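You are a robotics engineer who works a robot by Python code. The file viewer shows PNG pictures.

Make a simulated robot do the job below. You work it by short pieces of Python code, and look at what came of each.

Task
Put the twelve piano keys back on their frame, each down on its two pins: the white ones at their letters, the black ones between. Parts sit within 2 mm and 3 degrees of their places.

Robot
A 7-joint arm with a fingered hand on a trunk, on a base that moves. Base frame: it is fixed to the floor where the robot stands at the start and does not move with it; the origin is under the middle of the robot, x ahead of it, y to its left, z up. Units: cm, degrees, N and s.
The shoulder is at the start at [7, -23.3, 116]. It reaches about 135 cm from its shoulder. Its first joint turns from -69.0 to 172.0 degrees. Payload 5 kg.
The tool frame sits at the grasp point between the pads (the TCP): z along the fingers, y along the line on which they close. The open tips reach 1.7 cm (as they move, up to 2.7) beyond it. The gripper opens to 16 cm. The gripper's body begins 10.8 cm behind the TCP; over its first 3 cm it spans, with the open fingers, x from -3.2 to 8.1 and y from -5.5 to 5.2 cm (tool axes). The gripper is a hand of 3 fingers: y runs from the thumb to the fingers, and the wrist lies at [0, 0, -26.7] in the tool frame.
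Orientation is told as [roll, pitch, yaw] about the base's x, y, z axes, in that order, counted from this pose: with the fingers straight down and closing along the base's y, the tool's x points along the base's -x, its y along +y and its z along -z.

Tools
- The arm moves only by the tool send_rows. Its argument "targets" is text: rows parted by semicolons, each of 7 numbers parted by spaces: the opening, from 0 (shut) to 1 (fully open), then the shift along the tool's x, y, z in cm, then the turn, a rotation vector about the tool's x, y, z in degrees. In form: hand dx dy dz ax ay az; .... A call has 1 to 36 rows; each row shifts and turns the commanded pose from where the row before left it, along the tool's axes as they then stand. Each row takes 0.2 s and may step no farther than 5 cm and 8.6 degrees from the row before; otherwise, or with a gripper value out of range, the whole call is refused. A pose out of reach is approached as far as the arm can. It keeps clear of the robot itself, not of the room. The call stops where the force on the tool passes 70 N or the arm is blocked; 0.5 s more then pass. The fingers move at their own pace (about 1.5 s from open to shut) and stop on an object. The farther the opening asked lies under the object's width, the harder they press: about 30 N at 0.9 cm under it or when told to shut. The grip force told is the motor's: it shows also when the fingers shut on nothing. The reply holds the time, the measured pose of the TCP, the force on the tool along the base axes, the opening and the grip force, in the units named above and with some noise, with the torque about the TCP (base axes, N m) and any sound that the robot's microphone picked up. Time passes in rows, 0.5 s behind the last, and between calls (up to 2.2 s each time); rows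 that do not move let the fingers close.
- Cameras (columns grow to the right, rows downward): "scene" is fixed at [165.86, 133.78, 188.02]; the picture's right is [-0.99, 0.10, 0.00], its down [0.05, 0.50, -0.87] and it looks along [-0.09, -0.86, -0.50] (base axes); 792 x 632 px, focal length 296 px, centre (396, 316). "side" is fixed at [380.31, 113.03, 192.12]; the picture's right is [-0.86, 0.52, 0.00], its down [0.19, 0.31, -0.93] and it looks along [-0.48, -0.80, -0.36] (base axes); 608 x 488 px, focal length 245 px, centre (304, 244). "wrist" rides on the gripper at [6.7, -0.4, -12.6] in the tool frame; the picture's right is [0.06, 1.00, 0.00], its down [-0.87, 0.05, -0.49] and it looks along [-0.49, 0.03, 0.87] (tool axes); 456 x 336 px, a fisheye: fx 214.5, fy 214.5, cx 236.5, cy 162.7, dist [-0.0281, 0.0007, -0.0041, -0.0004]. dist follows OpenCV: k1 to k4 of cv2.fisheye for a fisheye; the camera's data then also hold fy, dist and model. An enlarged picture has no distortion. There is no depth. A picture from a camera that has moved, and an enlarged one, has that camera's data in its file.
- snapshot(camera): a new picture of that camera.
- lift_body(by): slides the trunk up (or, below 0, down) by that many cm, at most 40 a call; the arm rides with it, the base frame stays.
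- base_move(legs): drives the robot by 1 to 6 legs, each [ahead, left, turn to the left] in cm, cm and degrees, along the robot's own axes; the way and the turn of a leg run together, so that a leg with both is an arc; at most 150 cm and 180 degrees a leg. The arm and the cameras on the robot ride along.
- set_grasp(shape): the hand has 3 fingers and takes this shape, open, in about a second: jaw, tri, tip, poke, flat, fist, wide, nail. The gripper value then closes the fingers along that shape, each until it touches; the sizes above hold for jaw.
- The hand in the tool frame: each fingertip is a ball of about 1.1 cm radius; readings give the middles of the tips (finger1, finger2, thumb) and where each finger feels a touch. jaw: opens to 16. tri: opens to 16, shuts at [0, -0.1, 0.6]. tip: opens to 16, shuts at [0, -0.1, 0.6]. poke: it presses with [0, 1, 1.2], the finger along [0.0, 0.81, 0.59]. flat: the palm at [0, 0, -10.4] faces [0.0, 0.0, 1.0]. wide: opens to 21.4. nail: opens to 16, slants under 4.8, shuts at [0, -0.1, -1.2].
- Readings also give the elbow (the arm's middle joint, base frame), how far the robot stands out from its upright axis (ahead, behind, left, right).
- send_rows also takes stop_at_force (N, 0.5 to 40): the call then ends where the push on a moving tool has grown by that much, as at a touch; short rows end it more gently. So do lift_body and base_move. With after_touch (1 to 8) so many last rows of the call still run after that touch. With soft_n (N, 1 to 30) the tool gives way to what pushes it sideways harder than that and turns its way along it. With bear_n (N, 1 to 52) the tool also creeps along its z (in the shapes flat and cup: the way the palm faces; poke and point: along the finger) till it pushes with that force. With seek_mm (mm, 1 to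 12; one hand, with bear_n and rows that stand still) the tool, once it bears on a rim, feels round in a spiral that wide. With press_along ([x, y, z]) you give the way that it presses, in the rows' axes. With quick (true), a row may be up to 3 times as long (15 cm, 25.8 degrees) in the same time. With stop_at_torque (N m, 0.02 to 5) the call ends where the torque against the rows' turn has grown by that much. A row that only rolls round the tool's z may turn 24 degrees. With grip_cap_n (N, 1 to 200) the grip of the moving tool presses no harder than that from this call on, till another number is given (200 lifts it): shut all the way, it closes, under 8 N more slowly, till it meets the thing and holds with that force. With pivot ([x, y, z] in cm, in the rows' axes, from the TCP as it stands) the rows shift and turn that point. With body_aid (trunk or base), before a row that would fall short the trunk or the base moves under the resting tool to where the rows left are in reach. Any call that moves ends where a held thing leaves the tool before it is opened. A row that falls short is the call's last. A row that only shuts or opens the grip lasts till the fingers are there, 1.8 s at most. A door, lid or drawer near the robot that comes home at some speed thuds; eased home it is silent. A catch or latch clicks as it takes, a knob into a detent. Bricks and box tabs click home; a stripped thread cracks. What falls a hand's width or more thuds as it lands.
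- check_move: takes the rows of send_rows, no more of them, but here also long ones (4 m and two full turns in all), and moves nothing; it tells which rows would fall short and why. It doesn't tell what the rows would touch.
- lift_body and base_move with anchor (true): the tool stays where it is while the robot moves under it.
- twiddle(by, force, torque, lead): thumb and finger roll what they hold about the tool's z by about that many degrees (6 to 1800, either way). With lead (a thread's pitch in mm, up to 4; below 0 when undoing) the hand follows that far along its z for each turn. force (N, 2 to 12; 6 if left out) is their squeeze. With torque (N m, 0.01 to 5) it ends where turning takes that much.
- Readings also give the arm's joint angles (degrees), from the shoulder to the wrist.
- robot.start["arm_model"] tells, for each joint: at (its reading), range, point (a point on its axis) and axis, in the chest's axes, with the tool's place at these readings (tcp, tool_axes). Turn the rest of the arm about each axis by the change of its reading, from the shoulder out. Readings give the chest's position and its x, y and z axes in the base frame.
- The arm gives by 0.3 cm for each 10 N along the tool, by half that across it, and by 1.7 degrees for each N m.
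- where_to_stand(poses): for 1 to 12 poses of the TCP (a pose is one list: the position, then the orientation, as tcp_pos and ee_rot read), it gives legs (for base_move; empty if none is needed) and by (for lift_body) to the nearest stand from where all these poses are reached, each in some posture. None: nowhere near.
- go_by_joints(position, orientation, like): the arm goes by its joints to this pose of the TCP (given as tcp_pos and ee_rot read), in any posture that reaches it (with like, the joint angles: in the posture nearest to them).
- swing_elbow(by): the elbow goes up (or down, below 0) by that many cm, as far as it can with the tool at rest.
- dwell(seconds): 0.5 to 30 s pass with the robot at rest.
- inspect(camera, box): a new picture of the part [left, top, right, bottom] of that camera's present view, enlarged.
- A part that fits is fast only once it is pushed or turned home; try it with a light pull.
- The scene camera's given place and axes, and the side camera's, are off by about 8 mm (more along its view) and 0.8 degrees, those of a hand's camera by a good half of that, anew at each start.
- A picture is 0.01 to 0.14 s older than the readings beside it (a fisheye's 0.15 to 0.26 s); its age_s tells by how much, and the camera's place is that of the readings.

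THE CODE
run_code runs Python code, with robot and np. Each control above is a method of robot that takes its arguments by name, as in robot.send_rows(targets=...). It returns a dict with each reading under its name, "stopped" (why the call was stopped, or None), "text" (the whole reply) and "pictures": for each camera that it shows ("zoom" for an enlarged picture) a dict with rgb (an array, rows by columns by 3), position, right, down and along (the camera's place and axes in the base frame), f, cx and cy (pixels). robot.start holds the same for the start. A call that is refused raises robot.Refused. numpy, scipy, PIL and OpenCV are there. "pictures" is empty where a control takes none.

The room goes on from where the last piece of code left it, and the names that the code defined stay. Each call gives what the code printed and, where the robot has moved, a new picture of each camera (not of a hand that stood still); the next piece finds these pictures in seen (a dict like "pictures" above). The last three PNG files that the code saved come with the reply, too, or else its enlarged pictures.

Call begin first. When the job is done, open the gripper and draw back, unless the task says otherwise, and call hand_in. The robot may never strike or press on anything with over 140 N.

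Request:
begin()

```text
The code runs in /workdir/runs/start0.
clock: 0.0
tcp_pos: [63.51, 27.81, 108.12]
ee_rot: [0.0, 0.1, 0.0]
contact_force: [-0.2, 0.1, -0.6]
moment: [0.01, 0.04, -0.02]
width: 16.0
grasp_force: 0.0
shape: jaw
fingertips: [[1.48, 9.01, 0.67], [-1.47, 9.0, 0.74], [0.05, -9.15, 0.53]]
joint angles: [121.8, -4.9, -94.8, 87.5, -83.7, 31.8, 92.9]
elbow: [54.19, -14.57, 144.9]
trunk travel left (down, up): [-55.0, 39.0]
robot x, y, heading: [-0.15, -0.13, -0.1]
stands out: [68.9, 28.0, 38.0, 30.9]
chest position: [0.46, 0.06, 115.89]
chest axes: [[1.0, 0.0, -0.0044], [0.0, 1.0, 0.0006], [0.0044, -0.0006, 1.0]]
at 0 s; pictures: scene, wrist, side
```

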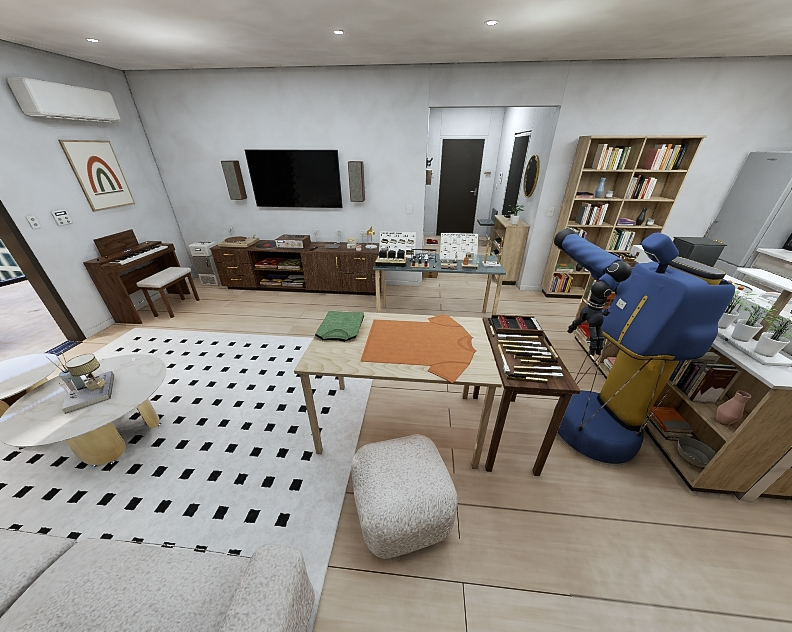

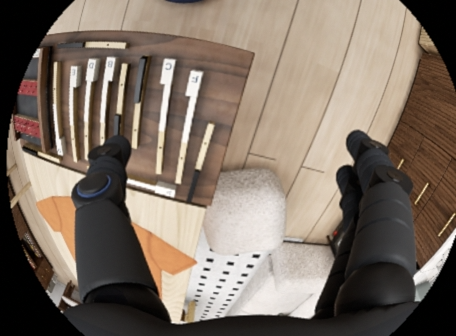

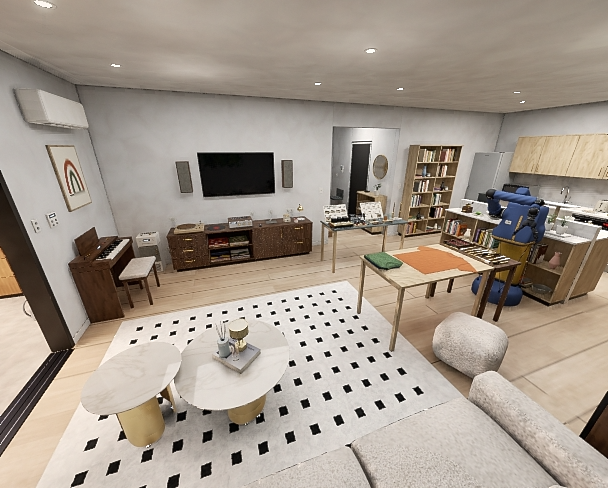

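```python
print(robot.start.keys())
print(robot.start['arm_model'])
for k,v in robot.start['pictures'].items():
    print(k,{a:b for a,b in v.items() if a!='rgb'})
r=robot.inspect(camera='scene',box=[470,300,600,410])
print(r['text'])
r=robot.inspect(camera='wrist',box=[10,20,260,220])
print(r['text'])
print({a:b for a,b in r['pictures']['zoom'].items() if a!='rgb'}, r['pictures']['zoom']['rgb'].shape)
```

```text
dict_keys(['stopped', 'text', 'clock', 'tcp_pos', 'ee_rot', 'contact_force', 'moment', 'width', 'grasp_force', 'shape', 'fingertips', 'joint angles', 'elbow', 'trunk travel left (down, up)', 'robot x, y, heading', 'stands out', 'chest position', 'chest axes', 'pictures', 'arm_model'])
{'at': [121.78, -4.94, -94.84, 87.51, -83.69, 31.76, 92.86], 'range': [[-66.0, 170.0], [-23.0, 147.0], [-147.0, 147.0], [2.0, 144.0], [-84.0, 84.0], [-115.0, 115.0], [-172.0, 172.0]], 'point': [[6.48, -14.46, 0.09], [6.48, -23.26, 0.1], [20.71, -21.8, 9.0], [53.81, -14.66, 29.33], [57.36, 27.73, 27.32], [62.38, 27.97, 19.35], [62.42, 27.96, 13.85]], 'axis': [[0.0, -1.0, 0.0006], [0.5304, -0.0005, -0.8477], [0.8446, 0.0865, 0.5284], [-0.5347, 0.0846, 0.8408], [0.845, 0.0433, 0.533], [-0.0502, 0.9987, -0.0017], [0.0079, -0.0013, -1.0]], 'slides': [False, False, False, False, False, False, False], 'tcp': [62.59, 27.93, -7.32], 'tool_axes': [[-1.0, -0.0002, -0.0079], [-0.0002, 1.0, -0.0013], [0.0079, -0.0013, -1.0]]}
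scene {'position': array([165.86, 133.78, 188.02]), 'right': array([-0.9946,  0.1035,  0.    ]), 'down': array([ 0.0517,  0.4968, -0.8663]), 'along': array([-0.0897, -0.8617, -0.4995]), 'f': 296.2, 'cx': 396.0, 'cy': 316.0, 'age_s': 0.021}
wrist {'position': array([ 56.91,  27.42, 120.66]), 'right': array([-6.29e-02,  9.98e-01, -2.00e-04]), 'down': array([0.87  , 0.0549, 0.4899]), 'along': array([ 0.4889,  0.0306, -0.8717]), 'f': 214.5, 'cx': 236.5, 'cy': 162.7, 'fy': 214.5, 'dist': array([-0.0281,  0.0007, -0.0041, -0.0004]), 'model': 'fisheye', 'age_s': 0.175}
side {'position': array([380.31, 113.03, 192.12]), 'right': array([-0.8551,  0.5184,  0.    ]), 'down': array([ 0.187 ,  0.3084, -0.9327]), 'along': array([-0.4835, -0.7976, -0.3606]), 'f': 245.3, 'cx': 304.0, 'cy': 244.0, 'age_s': 0.036}
5.75 times; it has an f, cx and cy of its own
0.50 times; it has an f, cx and cy of its own
{'position': array([ 56.91,  27.42, 120.66]), 'right': array([-6.29e-02,  9.98e-01, -2.00e-04]), 'down': array([0.87  , 0.0549, 0.4899]), 'along': array([ 0.4889,  0.0306, -0.8717]), 'f': 106.3, 'cx': 227.8, 'cy': 227.8, 'age_s': 0.175} (456, 456, 3)
at 0 s; pictures: 002_zoom.png, 003_zoom.png
```

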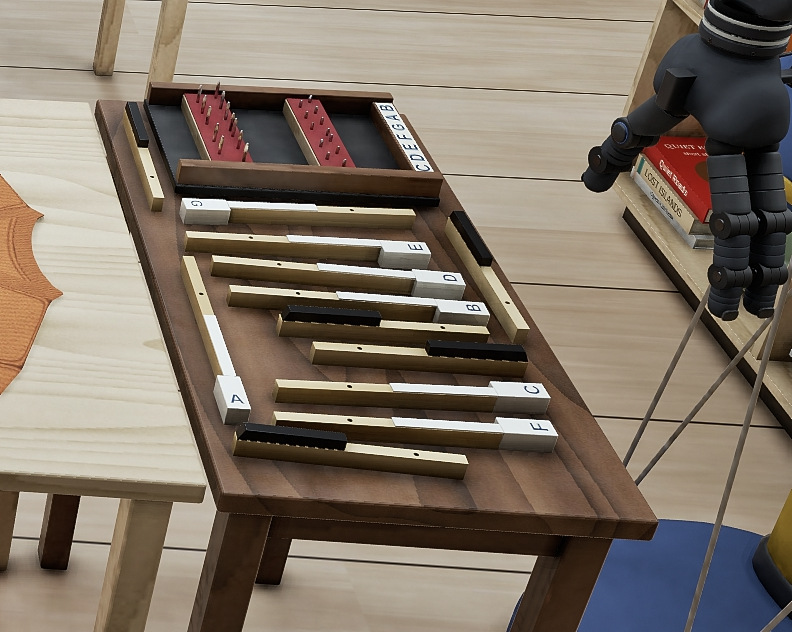

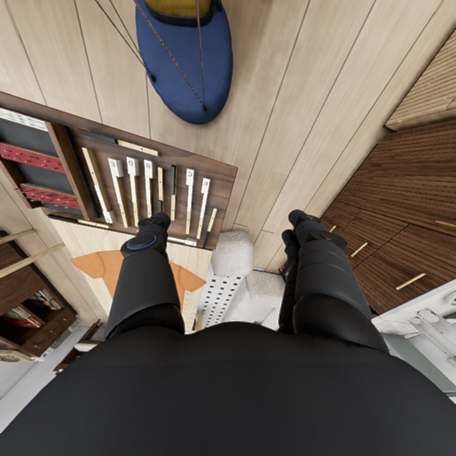

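```python
import numpy as np, cv2, pickle
from scipy.spatial.transform import Rotation as Rot
from PIL import Image, ImageDraw
np.set_printoptions(precision=3,suppress=True,linewidth=160)
R0=np.diag([-1.,1,-1])
def Rof(e): return Rot.from_euler('xyz',e,degrees=True).as_matrix()@R0
def eof(R): return Rot.from_matrix(R@R0).as_euler('xyz',degrees=True)
def ray(p,u,v):
    if p.get('model')=='fisheye':
        xd=(u-p['cx'])/p['f']; yd=(v-p['cy'])/p['fy']; td=np.hypot(xd,yd); t=td; k=p['dist']
        for i in range(20):
            t=td/(1+k[0]*t**2+k[1]*t**4+k[2]*t**6+k[3]*t**8)
        s=np.sin(t)/max(td,1e-9); d=np.array([xd*s,yd*s,np.cos(t)])
    else:
        d=np.array([(u-p['cx'])/p['f'],(v-p['cy'])/p['f'],1.])
    w=d[0]*np.array(p['right'])+d[1]*np.array(p['down'])+d[2]*np.array(p['along'])
    return np.array(p['position']),w/np.linalg.norm(w)
def proj(p,X):
    X=np.asarray(X,float)-p['position']
    x=X@p['right'];y=X@p['down'];z=X@p['along']
    if p.get('model')=='fisheye':
        r=np.hypot(x,y);t=np.arctan2(r,z);k=p['dist']
        td=t*(1+k[0]*t**2+k[1]*t**4+k[2]*t**6+k[3]*t**8)
        s=td/np.maximum(r,1e-9)
        return np.stack([p['cx']+p['f']*x*s,p['cy']+p['fy']*y*s],-1)
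    return np.stack([p['cx']+p['f']*x/z,p['cy']+p['f']*y/z],-1)
def onz(p,u,v,z):
    o,d=ray(p,u,v); return o+d*(z-o[2])/d[2]
def tri(obs):
    A=np.zeros((3,3));b=np.zeros(3)
    rs=[ray(*o) for o in obs]
    for o,d in rs:
        M=np.eye(3)-np.outer(d,d);A+=M;b+=M@o
    X=np.linalg.solve(A,b)
    return X,[np.linalg.norm(np.cross(X-o,d)) for o,d in rs]
zs=robot.inspect(camera='scene',box=[470,300,600,410])['pictures']['zoom']
w0=robot.start['pictures']['wrist']
print(tri([(zs,657,520),(w0,253,52)]))
print(tri([(zs,217,497),(w0,211,205)]))
for (u,v) in [(657,520),(217,497),(97,100),(148,90),(392,93),(440,178),(178,165)]:
    print(onz(zs,u,v,75))
r=robot.inspect(camera='wrist',box=[100,40,230,200])
print(r['text'])
print({a:b for a,b in r['pictures']['zoom'].items() if a!='rgb'}, r['pictures']['zoom']['rgb'].shape)
```

```text
(array([57.007, 29.978, 76.595]), [np.float64(0.9715158164506429), np.float64(0.9715158164506398)])
(array([96.062, 22.443, 76.076]), [np.float64(0.5003471589934831), np.float64(0.5003471589934926)])
[56.22  27.871 75.   ]
[95.472 20.753 75.   ]
[ 80.26  -52.248  75.   ]
[ 72.559 -54.106  75.   ]
[ 40.635 -49.98   75.   ]
[ 45.309 -29.577  75.   ]
[ 75.984 -35.746  75.   ]
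2.11 times; it has an f, cx and cy of its own
{'position': array([ 56.91,  27.42, 120.66]), 'right': array([-0.063,  0.998, -0.   ]), 'down': array([0.87 , 0.055, 0.49 ]), 'along': array([ 0.489,  0.031, -0.872]), 'f': 451.6, 'cx': 436.2, 'cy': 361.8, 'age_s': 0.175} (456, 456, 3)
at 0 s; pictures: 004_zoom.png, 005_zoom.png
```

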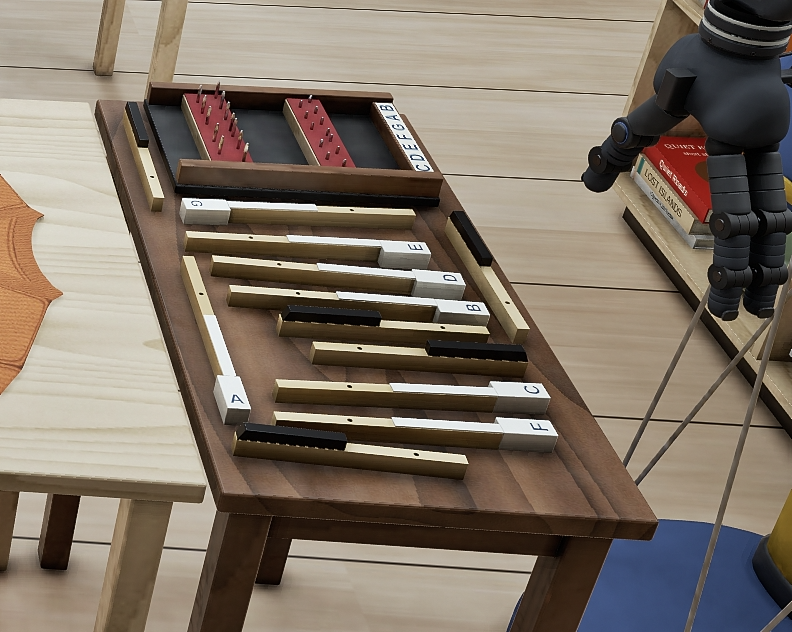

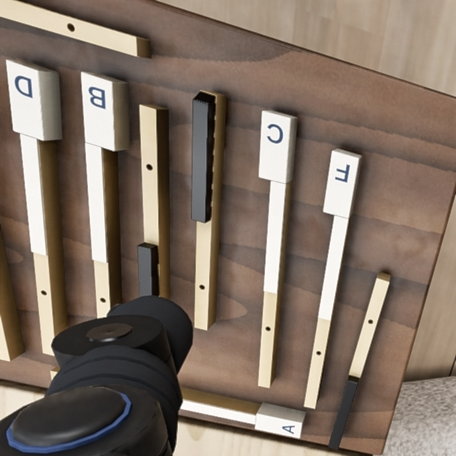

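```python
S={'r':robot.start,'g':1.0}
def upd(r): S['r']=r; return r
def cur():
    r=S['r']; return np.array(r['tcp_pos'],float),Rof(r['ee_rot'])
def brief(r=None):
    r=r or S['r']
    print('t',r['clock'],'p',r['tcp_pos'],'e',r['ee_rot'],'F',r['contact_force'],'M',r['moment'],'w',r['width'],'gf',r['grasp_force'],'stop',r['stopped'])
def mkrows(p0,Ra,p1,Rb,g,step=4.0,astep=7.0,n=None):
    rv=Rot.from_matrix(Ra.T@Rb).as_rotvec()
    if n is None: n=int(max(1,np.ceil(np.linalg.norm(p1-p0)/step),np.ceil(np.degrees(np.linalg.norm(rv))/astep)))
    rows=[];R=Ra.copy()
    for i in range(n):
        d=R.T@((p1-p0)/n)
        rows.append([g,*d,*np.degrees(rv/n)])
        R=R@Rot.from_rotvec(rv/n).as_matrix()
    return rows
def fmt(rows): return '; '.join(' '.join('%.4f'%x for x in r) for r in rows)
def send(rows,**k):
    S['g']=rows[-1][0]
    return upd(robot.send_rows(targets=fmt(rows),**k))
def move(p,e=None,g=None,step=4.0,astep=7.0,hold=0,**k):
    p0,Ra=cur(); Rb=Ra if e is None else (e if np.shape(e)==(3,3) else Rof(e))
    g=S['g'] if g is None else g
    rows=mkrows(p0,Ra,np.array(p,float),Rb,g,step,astep)+[[g,0,0,0,0,0,0]]*hold
    for i in range(0,len(rows),36):
        r=send(rows[i:i+36],**k)
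        if r['stopped']: print('STOPPED',r['stopped']);break
    return r
def chk(p,e):
    p0,Ra=cur()
    return robot.check_move(targets=fmt(mkrows(p0,Ra,np.array(p,float),Rof(e),1,400,170)))['text']
print(chk([65,0,105],[0,0,-11]))
print(chk([56,-42,100],[0,0,-11]))
r=move([68,0,104],[0,10,-11],hold=2);print(r['text'])
```

```text
every row is in reach
fingertips at the last pose, as now bent (base frame): [[65.2, 9.2, 104.3], [68.1, 8.6, 104.3], [63.2, -9.0, 104.5]]
every row is in reach
fingertips at the last pose, as now bent (base frame): [[56.2, -32.8, 99.4], [59.1, -33.4, 99.4], [54.2, -51.0, 99.6]]
clock: 2.9
tcp_pos: [68.11, 0.01, 103.98]
ee_rot: [0.0, 9.8, -11.1]
contact_force: [1.0, 1.2, 0.4]
mean force: [-0.19, -0.14, -0.14]
moment: [0.02, 0.02, 0.0]
width: 16.01
grasp_force: 0.0
shape: jaw
fingertips: [[1.54, 8.97, 0.63], [-1.46, 8.98, 0.58], [0.05, -9.15, 0.53]]
joint angles: [127.7, 18.8, -114.0, 102.9, -71.1, 41.7, 93.1]
elbow: [50.9, -38.31, 148.01]
joints allow a turn about the tool's z of: [80.0, -280.0]
trunk travel left (down, up): [-55.0, 39.0]
robot x, y, heading: [-0.15, -0.13, -0.1]
stands out: [78.1, 28.0, 28.0, 47.1]
chest position: [0.5, -0.23, 115.94]
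chest axes: [[1.0, -0.0001, -0.0045], [0.0001, 1.0, 0.0024], [0.0045, -0.0024, 1.0]]
at 3 s; pictures: scene, wrist, side
```

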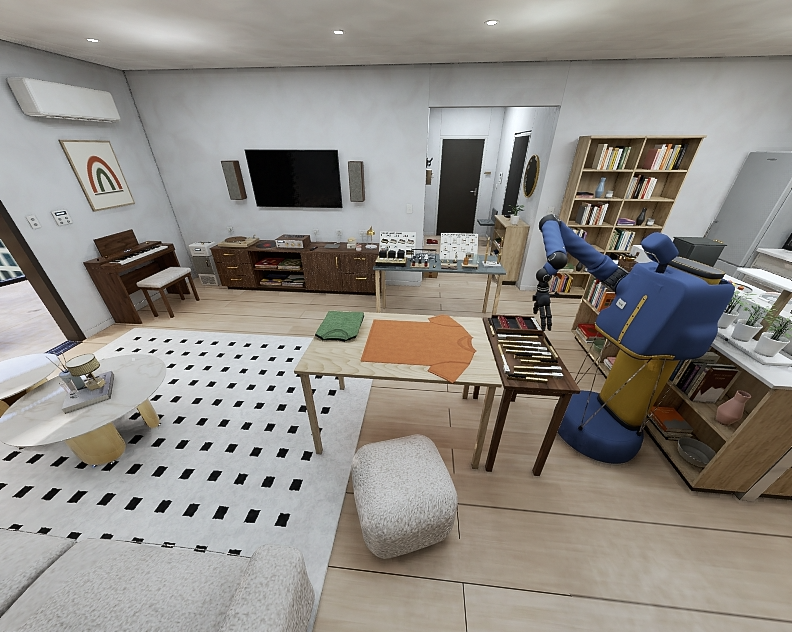

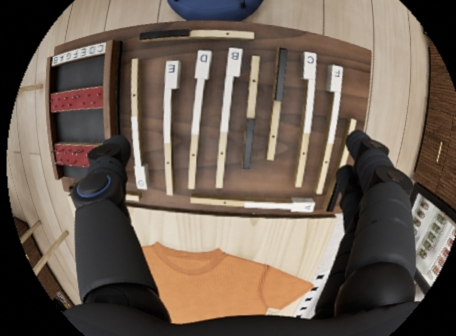

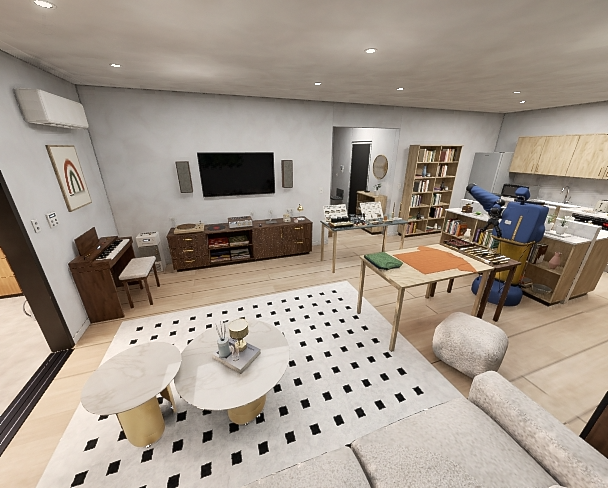

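```python
P={}
def zoom(name,box,cam='wrist',save=True):
    r=robot.inspect(camera=cam,box=[int(b) for b in box])
    p=dict(r['pictures']['zoom']); p['tcp']=np.array(S['r']['tcp_pos']); p['e']=np.array(S['r']['ee_rot'])
    P[name]=p
    return p
def sv(name,img=None,scale=1):
    im=Image.fromarray(P[name]['rgb'] if img is None else img)
    if scale!=1: im=im.resize((int(im.width*scale),int(im.height*scale)),Image.BICUBIC)
    im.save(name+'.png')
p=zoom('k1',[120,20,270,220]);print(p['f'],p['rgb'].shape)
p=zoom('k2',[220,20,370,220]);print(p['f'])
r=robot.inspect(camera='wrist',box=[100,40,230,200]);print(r.keys()); print(r['text'])
move([60,-41,98],[0,15,-11],hold=2);brief()
p=zoom('f1',[150,30,330,230]);print(p['f'])
sv('k1',scale=2);sv('k2',scale=2);sv('f1',scale=2)
```

```text
366.3 (456, 456, 3)
346.8
dict_keys(['stopped', 'text', '2.11 times; it has an f, cx and cy of its own', 'pictures'])
2.11 times; it has an f, cx and cy of its own
t 5.9 p [59.93, -41.08, 98.06] e [0.2, 15.1, -10.8] F [-0.2, -0.8, -0.3] M [0.0, 0.01, 0.01] w 16.01 gf 0.0 stop None
398.5
at 6 s; pictures: scene, wrist, side, k1.png, k2.png, f1.png
```

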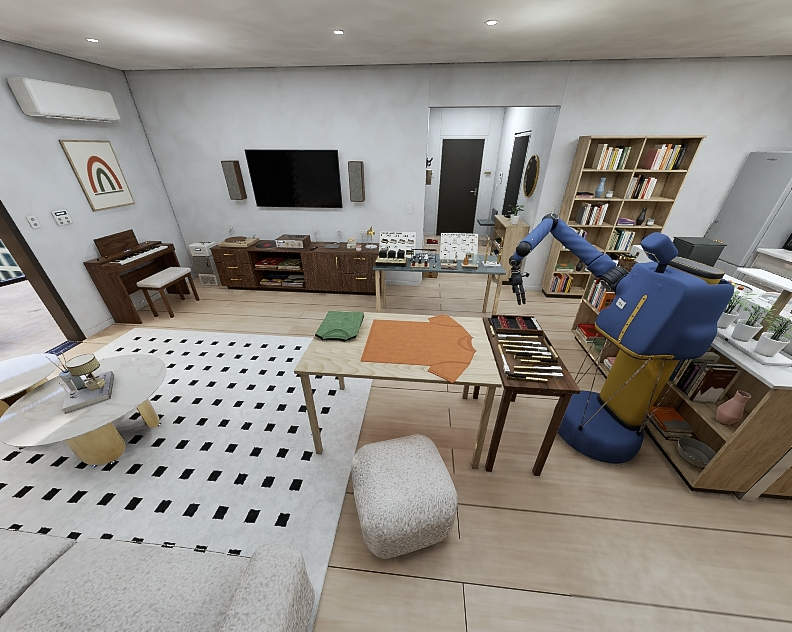

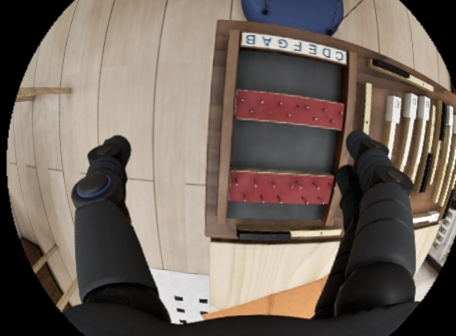

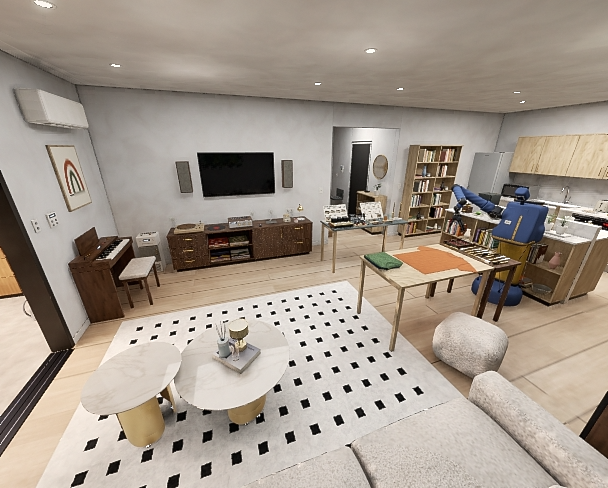

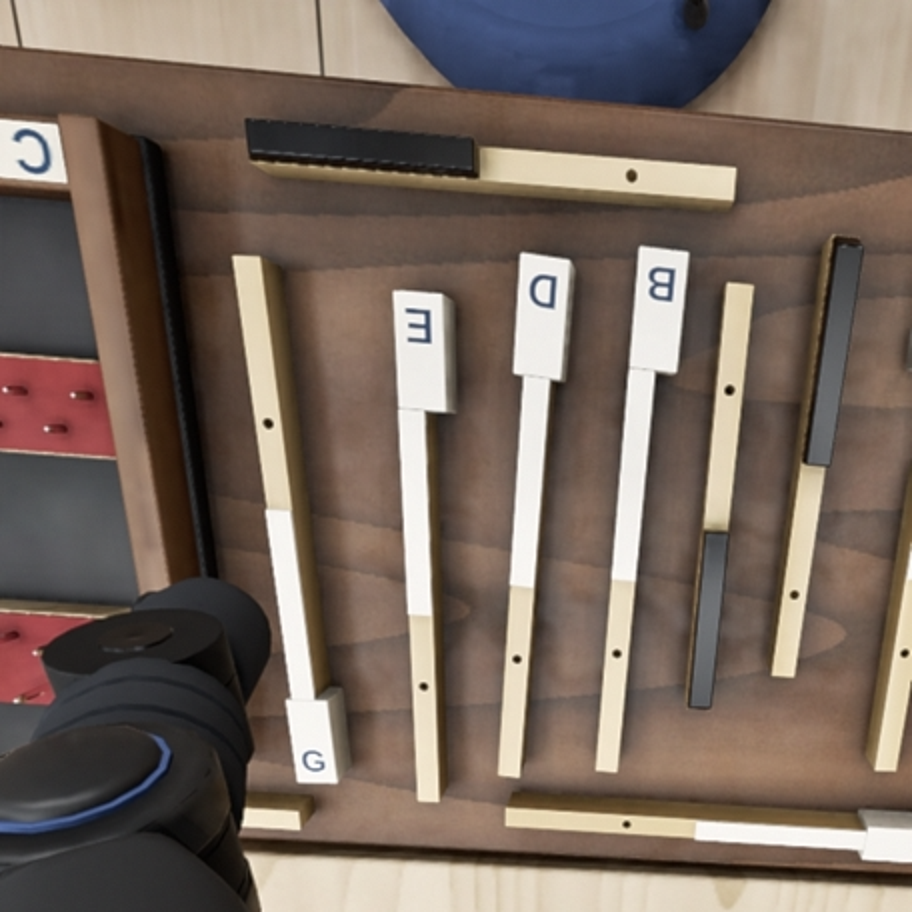

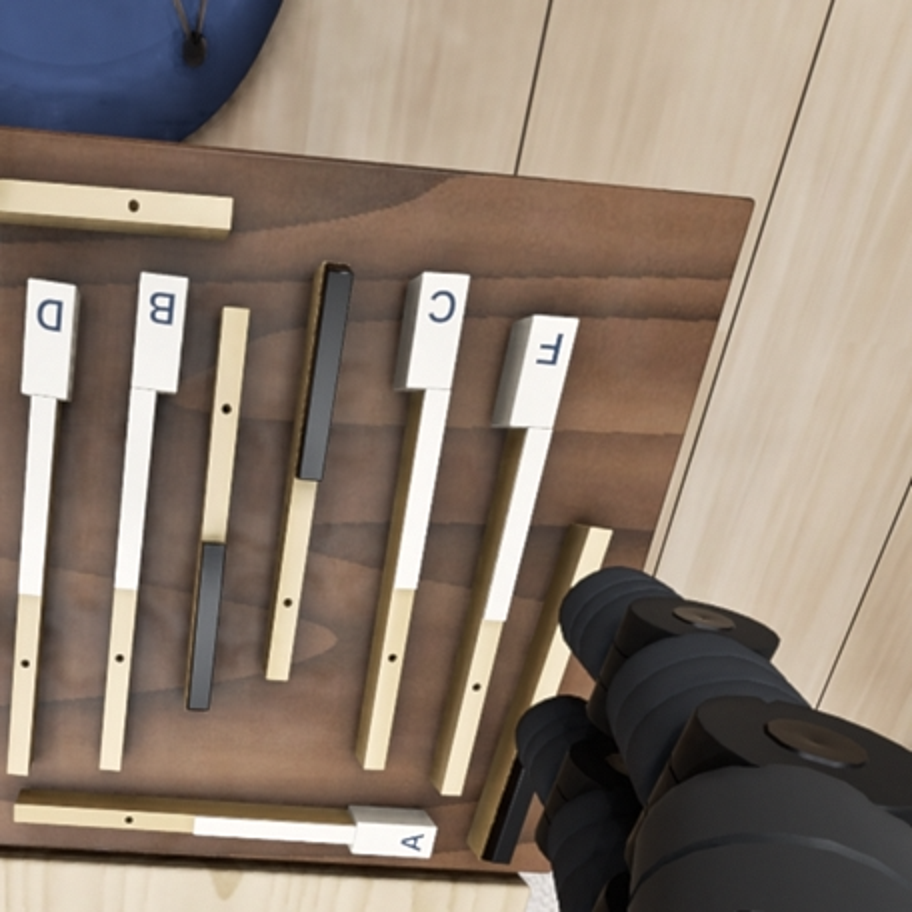

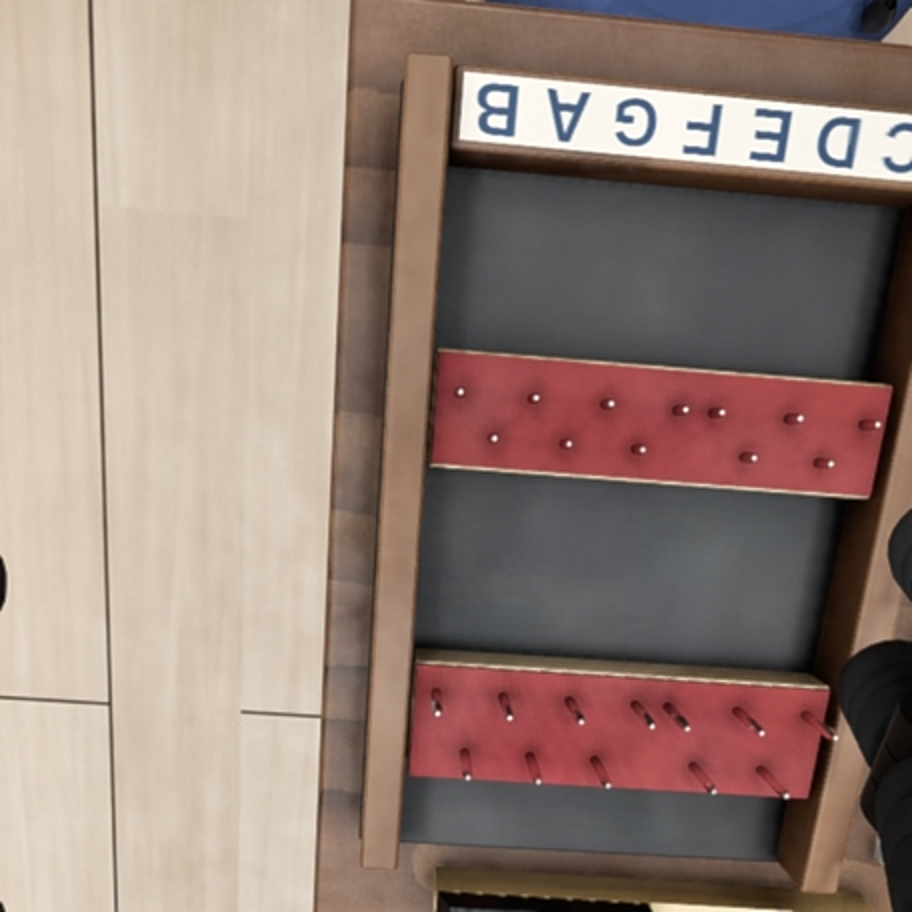

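```python
L=[]
for i in range(6):
    r=upd(robot.dwell(seconds=0.5)); 
    s=robot.snapshot(camera='wrist')['pictures']['wrist']
    print(r['tcp_pos'],r['ee_rot'],s['position'],s['along'],s['right'],r['fingertips'])
print(r.keys())
np.set_printoptions(precision=4)
print(repr(s['along']),repr(s['position']))
move([62,-35,93],[0,15,-11],hold=3);brief()
p=zoom('f2',[150,50,330,150]);print(p['f'],p['rgb'].shape)
p=zoom('f3',[150,140,330,240]);print(p['f'])
p=zoom('f4',[200,90,260,150]);print(p['f'])
sv('f2',scale=2);sv('f3',scale=2);sv('f4',scale=2)
```

```text
[59.95, -41.06, 98.07] [0.2, 15.1, -10.8] [ 56.76 -40.88 112.09] [ 0.247 -0.013 -0.969] [0.13  0.991 0.02 ] [[1.54, 8.97, 0.63], [-1.46, 8.98, 0.58], [0.05, -9.15, 0.53]]
[59.95, -41.06, 98.06] [0.2, 15.1, -10.8] [ 56.77 -40.88 112.09] [ 0.247 -0.012 -0.969] [0.13  0.991 0.02 ] [[1.54, 8.97, 0.63], [-1.46, 8.98, 0.58], [0.05, -9.15, 0.53]]
[59.95, -41.06, 98.06] [0.2, 15.1, -10.8] [ 56.77 -40.88 112.09] [ 0.247 -0.012 -0.969] [0.13  0.991 0.02 ] [[1.54, 8.97, 0.63], [-1.46, 8.98, 0.58], [0.05, -9.15, 0.53]]
[59.95, -41.06, 98.06] [0.2, 15.1, -10.8] [ 56.76 -40.88 112.09] [ 0.247 -0.012 -0.969] [0.13  0.991 0.02 ] [[1.54, 8.97, 0.63], [-1.46, 8.98, 0.58], [0.05, -9.15, 0.53]]
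[59.95, -41.06, 98.06] [0.2, 15.1, -10.8] [ 56.76 -40.88 112.09] [ 0.247 -0.012 -0.969] [0.13  0.991 0.02 ] [[1.54, 8.97, 0.63], [-1.46, 8.98, 0.58], [0.05, -9.15, 0.53]]
[59.95, -41.06, 98.06] [0.2, 15.1, -10.8] [ 56.76 -40.88 112.09] [ 0.247 -0.012 -0.969] [0.13  0.991 0.02 ] [[1.54, 8.97, 0.63], [-1.46, 8.98, 0.58], [0.05, -9.15, 0.53]]
dict_keys(['stopped', 'text', 'clock', 'tcp_pos', 'ee_rot', 'contact_force', 'mean force', 'moment', 'width', 'grasp_force', 'shape', 'fingertips', 'joint angles', 'elbow', 'trunk travel left (down, up)', 'robot x, y, heading', 'stands out', 'chest position', 'chest axes', 'pictures'])
array([ 0.2471, -0.0123, -0.9689]) array([ 56.76, -40.88, 112.09])
t 10.4 p [62.05, -34.7, 93.06] e [-0.2, 15.0, -10.8] F [-0.9, 0.4, 0.4] M [-0.02, 0.02, -0.02] w 16.01 gf 0.0 stop None
450.4 (456, 456, 3)
481.7
1528.5
at 10 s; pictures: scene, wrist, side, f2.png, f3.png, f4.png
```

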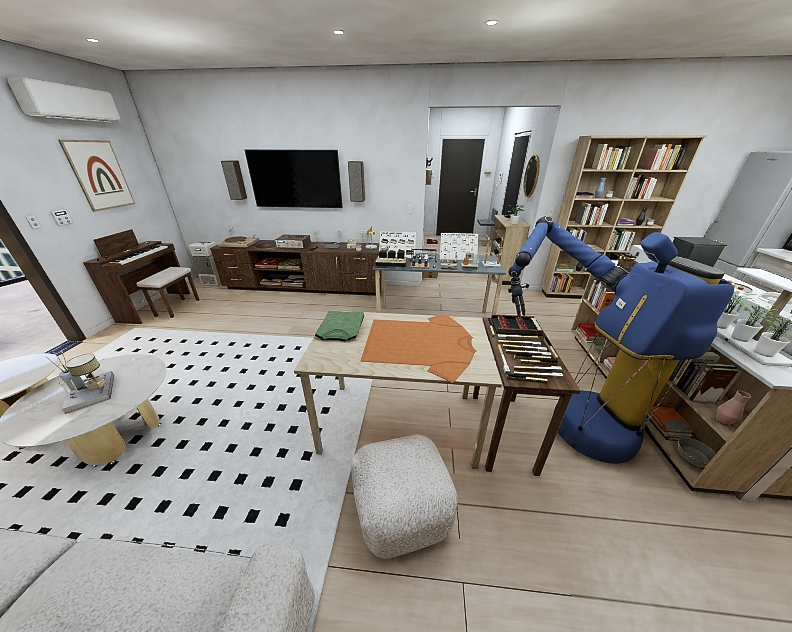

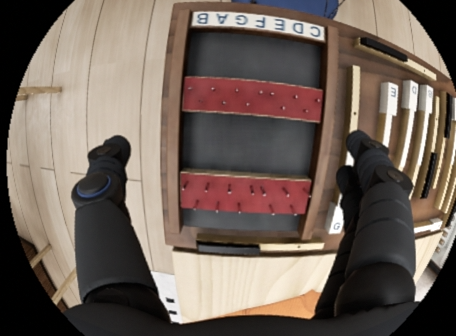

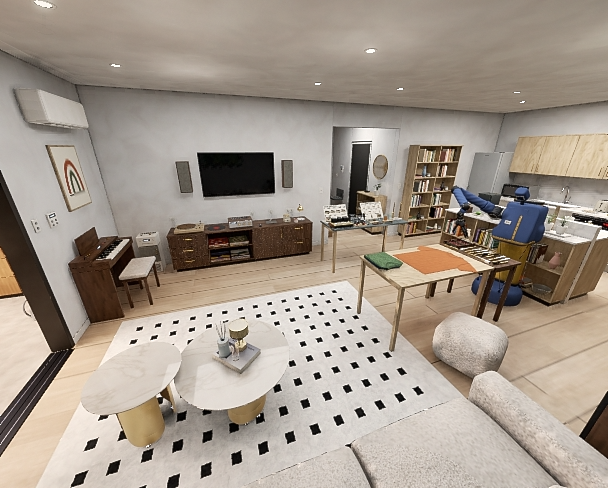

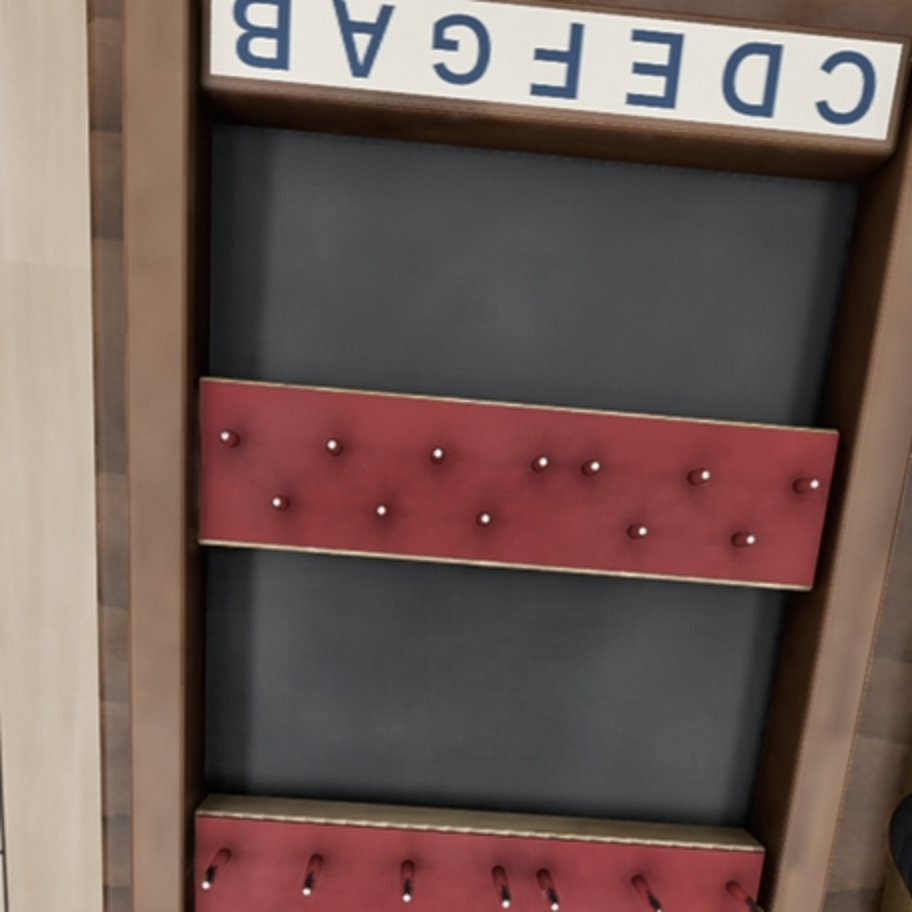

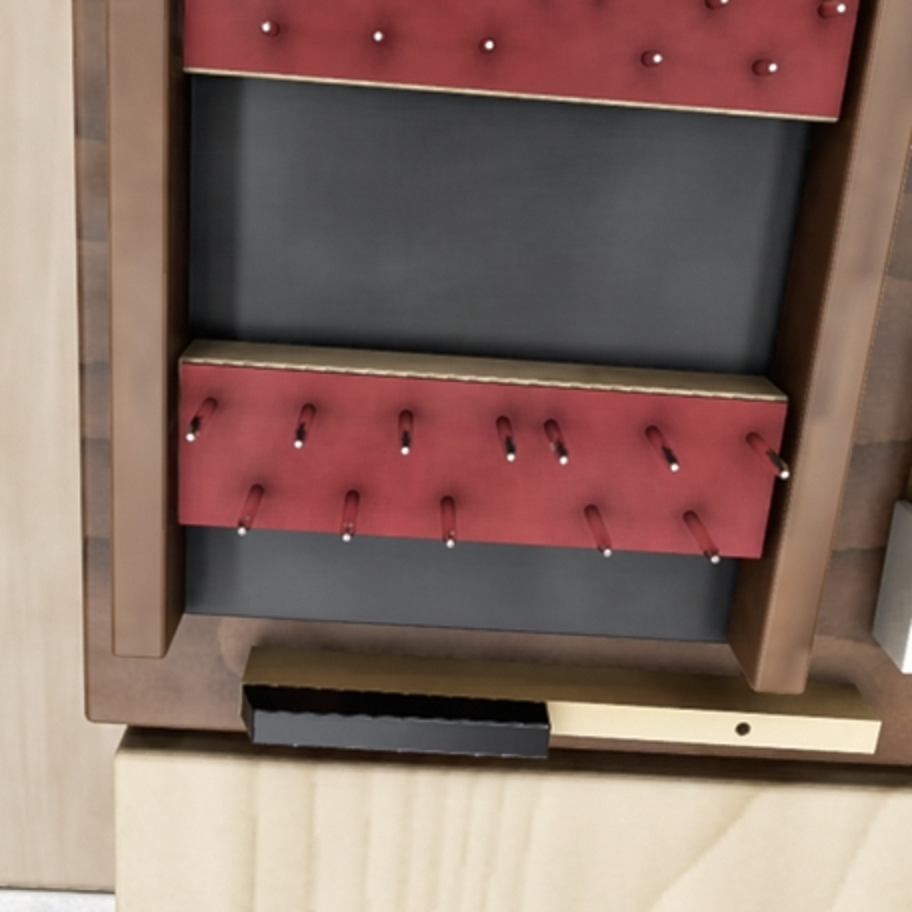

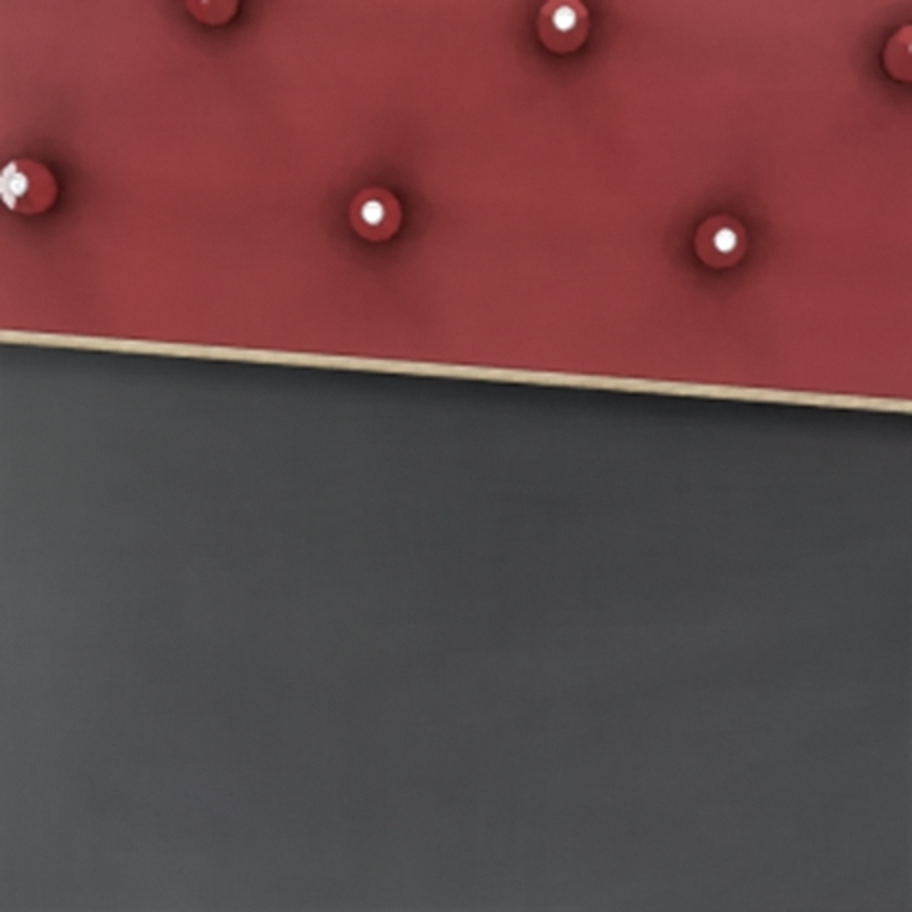

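```python
names=['C','D','E','F','G','A','B','C#','D#','F#','G#','A#']
f2=[(814,484),(705,475),(595,466),(543,462),(437,453),(331,444),(225,436),(750,539),(642,531),(485,519),(381,510),(277,502)]
f1f=[(877,424),(800,418),(722,412),(685,409),(610,404),(535,398),(460,392),(830,463),(754,457),(642,449),(569,443),(494,438)]
f3=[(783,474),(674,466),(563,459),(511,456),(404,449),(298,442),(190,436),(715,558),(608,551),(450,542),(346,537),(242,530)]
f1b=[(835,737),(761,732),(687,727),(652,725),(581,720),(509,716),(438,712),(786,796),(713,791),(608,785),(538,781),(468,777)]
pins0=[]
for a,b in zip(f2,f1f): 
    X,e=tri([(P['f2'],a[0]/2,a[1]/2),(P['f1'],b[0]/2,b[1]/2)]);pins0.append(X)
for a,b in zip(f3,f1b): 
    X,e=tri([(P['f3'],a[0]/2,a[1]/2),(P['f1'],b[0]/2,b[1]/2)]);pins0.append(X)
pins0=np.array(pins0);print(pins0)
# nominal camera in tool frame
def camtool(p):
    R=Rof(p['e']);return R.T@(p['position']-p['tcp']),R.T@np.array([p['right'],p['down'],p['along']]).T
for n in ['k1','f1','f2']: print(camtool(P[n]))
print(P['f4']['cx'],P['f4']['cy'],P['f2']['cx'],P['f2']['cy'])
```

```text
[[ 58.8771 -24.1366  81.9293]
 [ 58.2813 -27.0697  82.1209]
 [ 57.6933 -29.9413  82.2012]
 [ 57.417  -31.2766  82.1898]
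 [ 56.8718 -33.9972  82.3031]
 [ 56.3136 -36.6724  82.346 ]
 [ 55.7713 -39.3232  82.3657]
 [ 60.0634 -25.9521  82.0799]
 [ 59.4664 -28.8612  82.2919]
 [ 58.6347 -32.9513  82.2971]
 [ 58.0653 -35.6233  82.4715]
 [ 57.5275 -38.2903  82.3404]
 [ 69.8098 -27.0993  84.762 ]
 [ 69.4054 -29.6889  84.3837]
 [ 68.8405 -32.4403  84.3644]
 [ 68.6106 -33.7226  84.2993]
 [ 68.0358 -36.3553  84.3484]
 [ 67.5851 -38.9838  84.1386]
 [ 67.0092 -41.5869  84.2929]
 [ 72.1148 -28.8212  84.4248]
 [ 71.6659 -31.5129  84.1725]
 [ 70.7843 -35.5431  84.3063]
 [ 70.2761 -38.172   84.2855]
 [ 69.7629 -40.7909  84.2225]]
(array([  6.9445,  -0.1887, -12.5816]), array([[ 0.0635, -0.8694, -0.49  ],
       [ 0.998 ,  0.0556,  0.0311],
       [ 0.0002, -0.491 ,  0.8711]]))
(array([  6.7083,  -0.3864, -12.7128]), array([[ 0.0617, -0.8701, -0.4889],
       [ 0.9981,  0.053 ,  0.0318],
       [-0.0017, -0.4899,  0.8718]]))
(array([  6.5031,  -0.5718, -12.5424]), array([[ 0.061 , -0.8682, -0.4923],
       [ 0.9981,  0.0532,  0.0297],
       [ 0.0003, -0.4931,  0.8699]]))
277.5 546.4 217.4 384.8
at 10 s; pictures: none, as the robot has not moved
```

```python
def ct():
    r=S['r'];s=dict(robot.snapshot(camera='wrist')['pictures']['wrist']);s['tcp']=np.array(r['tcp_pos']);s['e']=np.array(r['ee_rot'])
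    a,b=camtool(s);print(r['tcp_pos'],r['ee_rot'],s['position'],a,b[:,2],r['joint angles'],r['chest position'])
print(P['f2']['position'],P['f4']['position'])
ct()
for i in range(2):
    upd(robot.dwell(seconds=0.5));ct()
for d in [(0,0,2),(0,-2,0),(2,0,0),(-2,2,-2)]:
    r=send([[1,*d,0,0,0]] if False else mkrows(cur()[0],cur()[1],cur()[0]+np.array(d),cur()[1],1)+[[1,0,0,0,0,0,0]]*2)
    print(d, r['pictures'].keys());ct()
    upd(robot.dwell(seconds=0.5));ct()
    upd(robot.dwell(seconds=1.0));ct()
```

```text
[ 58.97 -34.65 106.86] [ 58.97 -34.65 106.86]
[62.05, -34.7, 93.06] [-0.2, 15.0, -10.8] [ 58.97 -34.65 106.86] [  6.5031  -0.5718 -12.5424] [-0.4923  0.0297  0.8699] [133.4, 46.4, -136.4, 114.1, -73.5, 34.6, 67.9] [0.57, -0.54, 115.91]
[62.03, -34.73, 93.06] [-0.1, 15.0, -10.8] [ 58.95 -34.68 106.87] [  6.5057  -0.5499 -12.553 ] [-0.4925  0.0287  0.8698] [133.4, 46.5, -136.4, 114.1, -73.5, 34.6, 67.9] [0.56, -0.55, 115.91]
[62.03, -34.74, 93.06] [-0.1, 15.0, -10.8] [ 58.95 -34.69 106.87] [  6.5057  -0.5499 -12.553 ] [-0.4925  0.0286  0.8698] [133.4, 46.5, -136.4, 114.1, -73.5, 34.6, 67.9] [0.56, -0.55, 115.91]
(0, 0, 2) dict_keys([])
[62.16, -34.81, 94.97] [-0.1, 15.0, -10.8] [ 58.93 -34.62 108.88] [  6.6992  -0.4406 -12.6049] [-0.4915  0.0319  0.8703] [134.8, 46.4, -135.7, 113.9, -75.0, 36.1, 67.4] [0.36, -0.55, 115.83]
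[62.12, -34.8, 95.0] [-0.1, 15.0, -10.8] [ 58.89 -34.61 108.9 ] [  6.6967  -0.4406 -12.5952] [-0.4916  0.0317  0.8703] [134.8, 46.4, -135.7, 113.9, -75.0, 36.1, 67.4] [0.34, -0.54, 115.84]
[62.12, -34.8, 95.0] [-0.1, 15.0, -10.8] [ 58.89 -34.61 108.9 ] [  6.6967  -0.4406 -12.5952] [-0.4916  0.0317  0.8703] [134.8, 46.4, -135.7, 113.9, -75.0, 36.1, 67.4] [0.34, -0.54, 115.84]
(0, -2, 0) dict_keys([])
[61.97, -36.79, 94.96] [-0.1, 15.0, -10.8] [ 58.79 -36.46 108.92] [  6.6901  -0.2938 -12.6594] [-0.4904  0.0311  0.8709] [135.8, 47.4, -137.5, 113.3, -75.5, 36.0, 65.1] [0.46, -0.46, 115.79]
[61.94, -36.84, 94.96] [-0.2, 15.0, -10.9] [ 58.75 -36.5  108.93] [  6.7035  -0.3136 -12.6656] [-0.4908  0.0325  0.8706] [135.8, 47.4, -137.5, 113.4, -75.5, 35.9, 65.1] [0.44, -0.48, 115.79]
[61.94, -36.83, 94.96] [-0.2, 15.0, -10.8] [ 58.75 -36.49 108.93] [  6.704   -0.308  -12.6655] [-0.4909  0.0321  0.8706] [135.8, 47.4, -137.5, 113.4, -75.5, 35.9, 65.1] [0.44, -0.48, 115.79]
(2, 0, 0) dict_keys([])
[64.11, -36.86, 95.03] [-0.2, 15.0, -10.8] [ 60.88 -36.51 108.91] [  6.7204  -0.3053 -12.5679] [-0.4913  0.0325  0.8704] [134.7, 46.0, -137.3, 110.4, -75.7, 36.6, 63.4] [0.47, -0.46, 115.79]
[64.09, -36.88, 95.03] [-0.1, 15.0, -10.8] [ 60.85 -36.53 108.92] [  6.7325  -0.2853 -12.5755] [-0.4917  0.0312  0.8703] [134.7, 46.0, -137.3, 110.4, -75.7, 36.5, 63.4] [0.46, -0.47, 115.79]
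[64.08, -36.88, 95.03] [-0.1, 15.0, -10.8] [ 60.85 -36.53 108.92] [  6.723   -0.2834 -12.5781] [-0.4916  0.0312  0.8703] [134.7, 46.0, -137.3, 110.4, -75.7, 36.5, 63.4] [0.46, -0.47, 115.79]
(-2, 2, -2) dict_keys([])
[61.95, -34.92, 93.11] [-0.3, 14.9, -10.8] [ 58.85 -34.52 106.84] [  6.5456  -0.2532 -12.4649] [-0.4905  0.0328  0.8708] [133.1, 46.8, -135.8, 114.3, -74.0, 34.4, 68.0] [0.45, -0.46, 115.8]
[61.97, -34.93, 93.13] [-0.2, 15.0, -10.8] [ 58.71 -34.72 106.95] [  6.708   -0.4482 -12.5086] [-0.4918  0.0325  0.8701] [133.1, 46.8, -135.8, 114.3, -74.0, 34.4, 67.9] [0.45, -0.46, 115.79]
[61.97, -34.93, 93.13] [-0.1, 15.0, -10.8] [ 58.71 -34.72 106.95] [  6.708   -0.4264 -12.5094] [-0.4918  0.0309  0.8701] [133.1, 46.8, -135.8, 114.3, -74.0, 34.5, 67.9] [0.45, -0.47, 115.79]
at 21 s; pictures: scene, wrist, side
```

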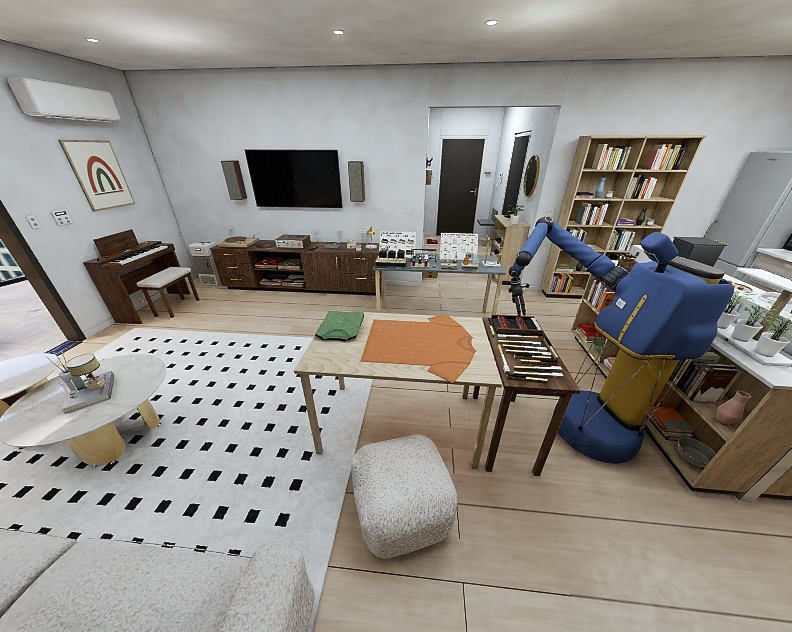

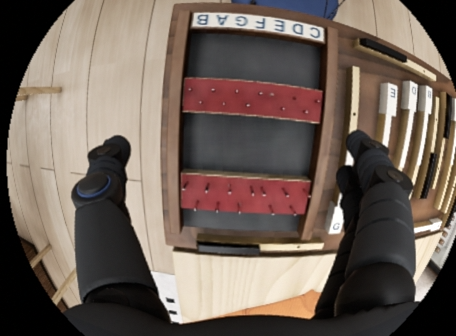

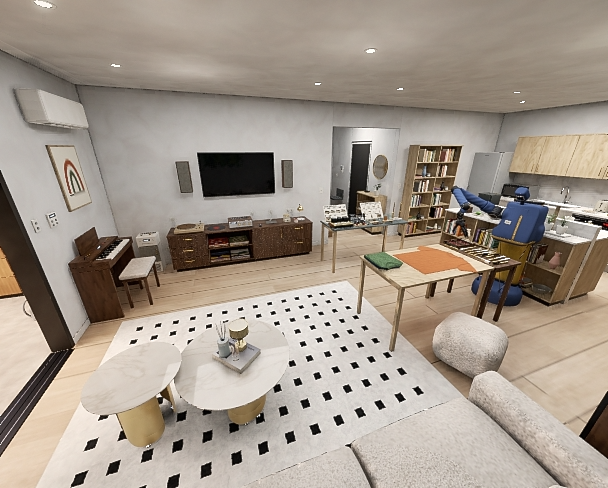

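```python
import time
S['cp']=np.array([62.0,-34.87,93.05]);S['cR']=Rof([-0.15,15.0,-10.8])
LOG=[]
def rd(): 
    r=S['r']; return np.array(r['tcp_pos'],float),Rof(r['ee_rot'])
def cur(): return S['cp'].copy(),S['cR'].copy()
def resync(): S['cp'],S['cR']=rd()
def send(rows,**k):
    rows=[[float('%.4f'%x) for x in r] for r in rows]
    r=upd(robot.send_rows(targets=fmt(rows),**k))
    S['g']=rows[-1][0]
    for w in rows:
        S['cp']=S['cp']+S['cR']@np.array(w[1:4]); S['cR']=S['cR']@Rot.from_rotvec(w[4:7],degrees=True).as_matrix()
    if r['stopped'] or 'bear_n' in k or 'soft_n' in k: resync()
    return r
def cmdinfo():
    p,R=rd(); print('cmd',S['cp'].round(2),eof(S['cR']).round(2),'rd-cmd',(p-S['cp']).round(2),Rot.from_matrix(R@S['cR'].T).as_rotvec(degrees=True).round(2))
def snap():
    s=dict(robot.snapshot(camera='wrist')['pictures']['wrist']);return s
def zoom(name,box,cam='wrist'):
    r=robot.inspect(camera=cam,box=[int(round(b)) for b in box])
    p=dict(r['pictures']['zoom']); p['tcp']=np.array(S['r']['tcp_pos']); p['e']=np.array(S['r']['ee_rot']);p['cp']=S['cp'].copy();p['cR']=S['cR'].copy()
    if name: P[name]=p
    return p
def zoomat(name,s,X,h=None,pad=8,minh=36):
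    uv=proj(s,np.atleast_2d(X));lo=uv.min(0)-pad;hi=uv.max(0)+pad;c=(lo+hi)/2
    if h is None: h=max((hi-lo).max()/2,minh)
    b=[max(0,c[0]-h),max(0,c[1]-h),min(456,c[0]+h),min(336,c[1]+h)]
    return zoom(name,b)
poses=[([62,-34,93],[0,15,-11]),([57,-42,94],[10,10,-11]),([62,-25,94],[-12,15,-11]),([70,-35,93],[0,30,-11]),([54,-32,93],[0,0,-11]),
([60,-30,94],[0,12,25]),([60,-28,94],[0,12,55]),([60,-36,94],[0,12,-45]),([61,-37,94],[0,12,-80]),([62,-34,104],[0,15,-11]),([58,-33,89.5],[0,0,-11]),([64,-34,89.5],[0,0,-11])]
CAL=[]
t=time.time()
for p_,e_ in poses:
    R_=Rot.from_euler('z',e_[2],degrees=True).as_matrix()@Rof([e_[0],e_[1],0])
    r=move(p_,R_,hold=4)
    upd(robot.dwell(seconds=0.5));cmdinfo()
    s=snap()
    zs_=[zoomat(None,s,pins0[idx]) for idx in ([0,1,2,3,7,8],[4,5,6,9,10,11],[12,13,14,15,19,20],[16,17,18,21,22,23])]
    CAL.append(zs_)
print(time.time()-t)
def montage(ims,cols,name,scale=1):
    h,w=ims[0].shape[:2];rows=(len(ims)+cols-1)//cols
    M=np.zeros((rows*h,cols*w,3),np.uint8)
    for i,im in enumerate(ims): M[i//cols*h:i//cols*h+im.shape[0],i%cols*w:i%cols*w+im.shape[1]]=im[:h,:w]
    sv(name,M,scale)
montage([z['rgb'] for c in CAL[:4] for z in c],4,'m1',0.6)
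```

```text
cmd [ 62. -34.  93.] [  0.  15. -11.] rd-cmd [-0.03  0.05  0.09] [-0.  -0.  -0.3]
cmd [ 57. -42.  94.] [ 10.  10. -11.] rd-cmd [ 0.    0.01 -0.04] [ 0.13  0.18 -0.02]
cmd [ 62. -25.  94.] [-12.  15. -11.] rd-cmd [ 0.21 -0.26  0.05] [ 0.21  0.06 -0.35]
cmd [ 70. -35.  93.] [ -0.  30. -11.] rd-cmd [-0.1  -0.27 -0.19] [-0.19 -0.06 -0.3 ]
cmd [ 54. -32.  93.] [ -0.  -0. -11.] rd-cmd [-0.18 -0.13  0.08] [ 0.1  -0.02 -0.3 ]
cmd [ 60. -30.  94.] [-0. 12. 25.] rd-cmd [-0.06  0.03  0.04] [-0.09 -0.04 -0.08]
cmd [ 60. -28.  94.] [ 0. 12. 55.] rd-cmd [ 0.07 -0.06 -0.07] [ 0.08 -0.06 -0.1 ]
cmd [ 60. -36.  94.] [ -0.  12. -45.] rd-cmd [-0.    0.11 -0.04] [0.07 0.21 0.12]
cmd [ 61. -37.  94.] [  0.  12. -80.] rd-cmd [-0.13  0.03  0.01] [ 0.1   0.02 -0.1 ]
cmd [ 62. -34. 104.] [ -0.  15. -11.] rd-cmd [-0.   -0.07  0.26] [ 0.02  0.1  -0.4 ]
cmd [ 58.  -33.   89.5] [  0.  -0. -11.] rd-cmd [-0.04 -0.08 -0.02] [ 0.06  0.29 -0.4 ]
cmd [ 64.  -34.   89.5] [  0.  -0. -11.] rd-cmd [ 0.1  -0.13 -0.09] [ 0.08 -0.12 -0.2 ]
87.04011678695679
at 52 s; pictures: scene, wrist, side, m1.png
```

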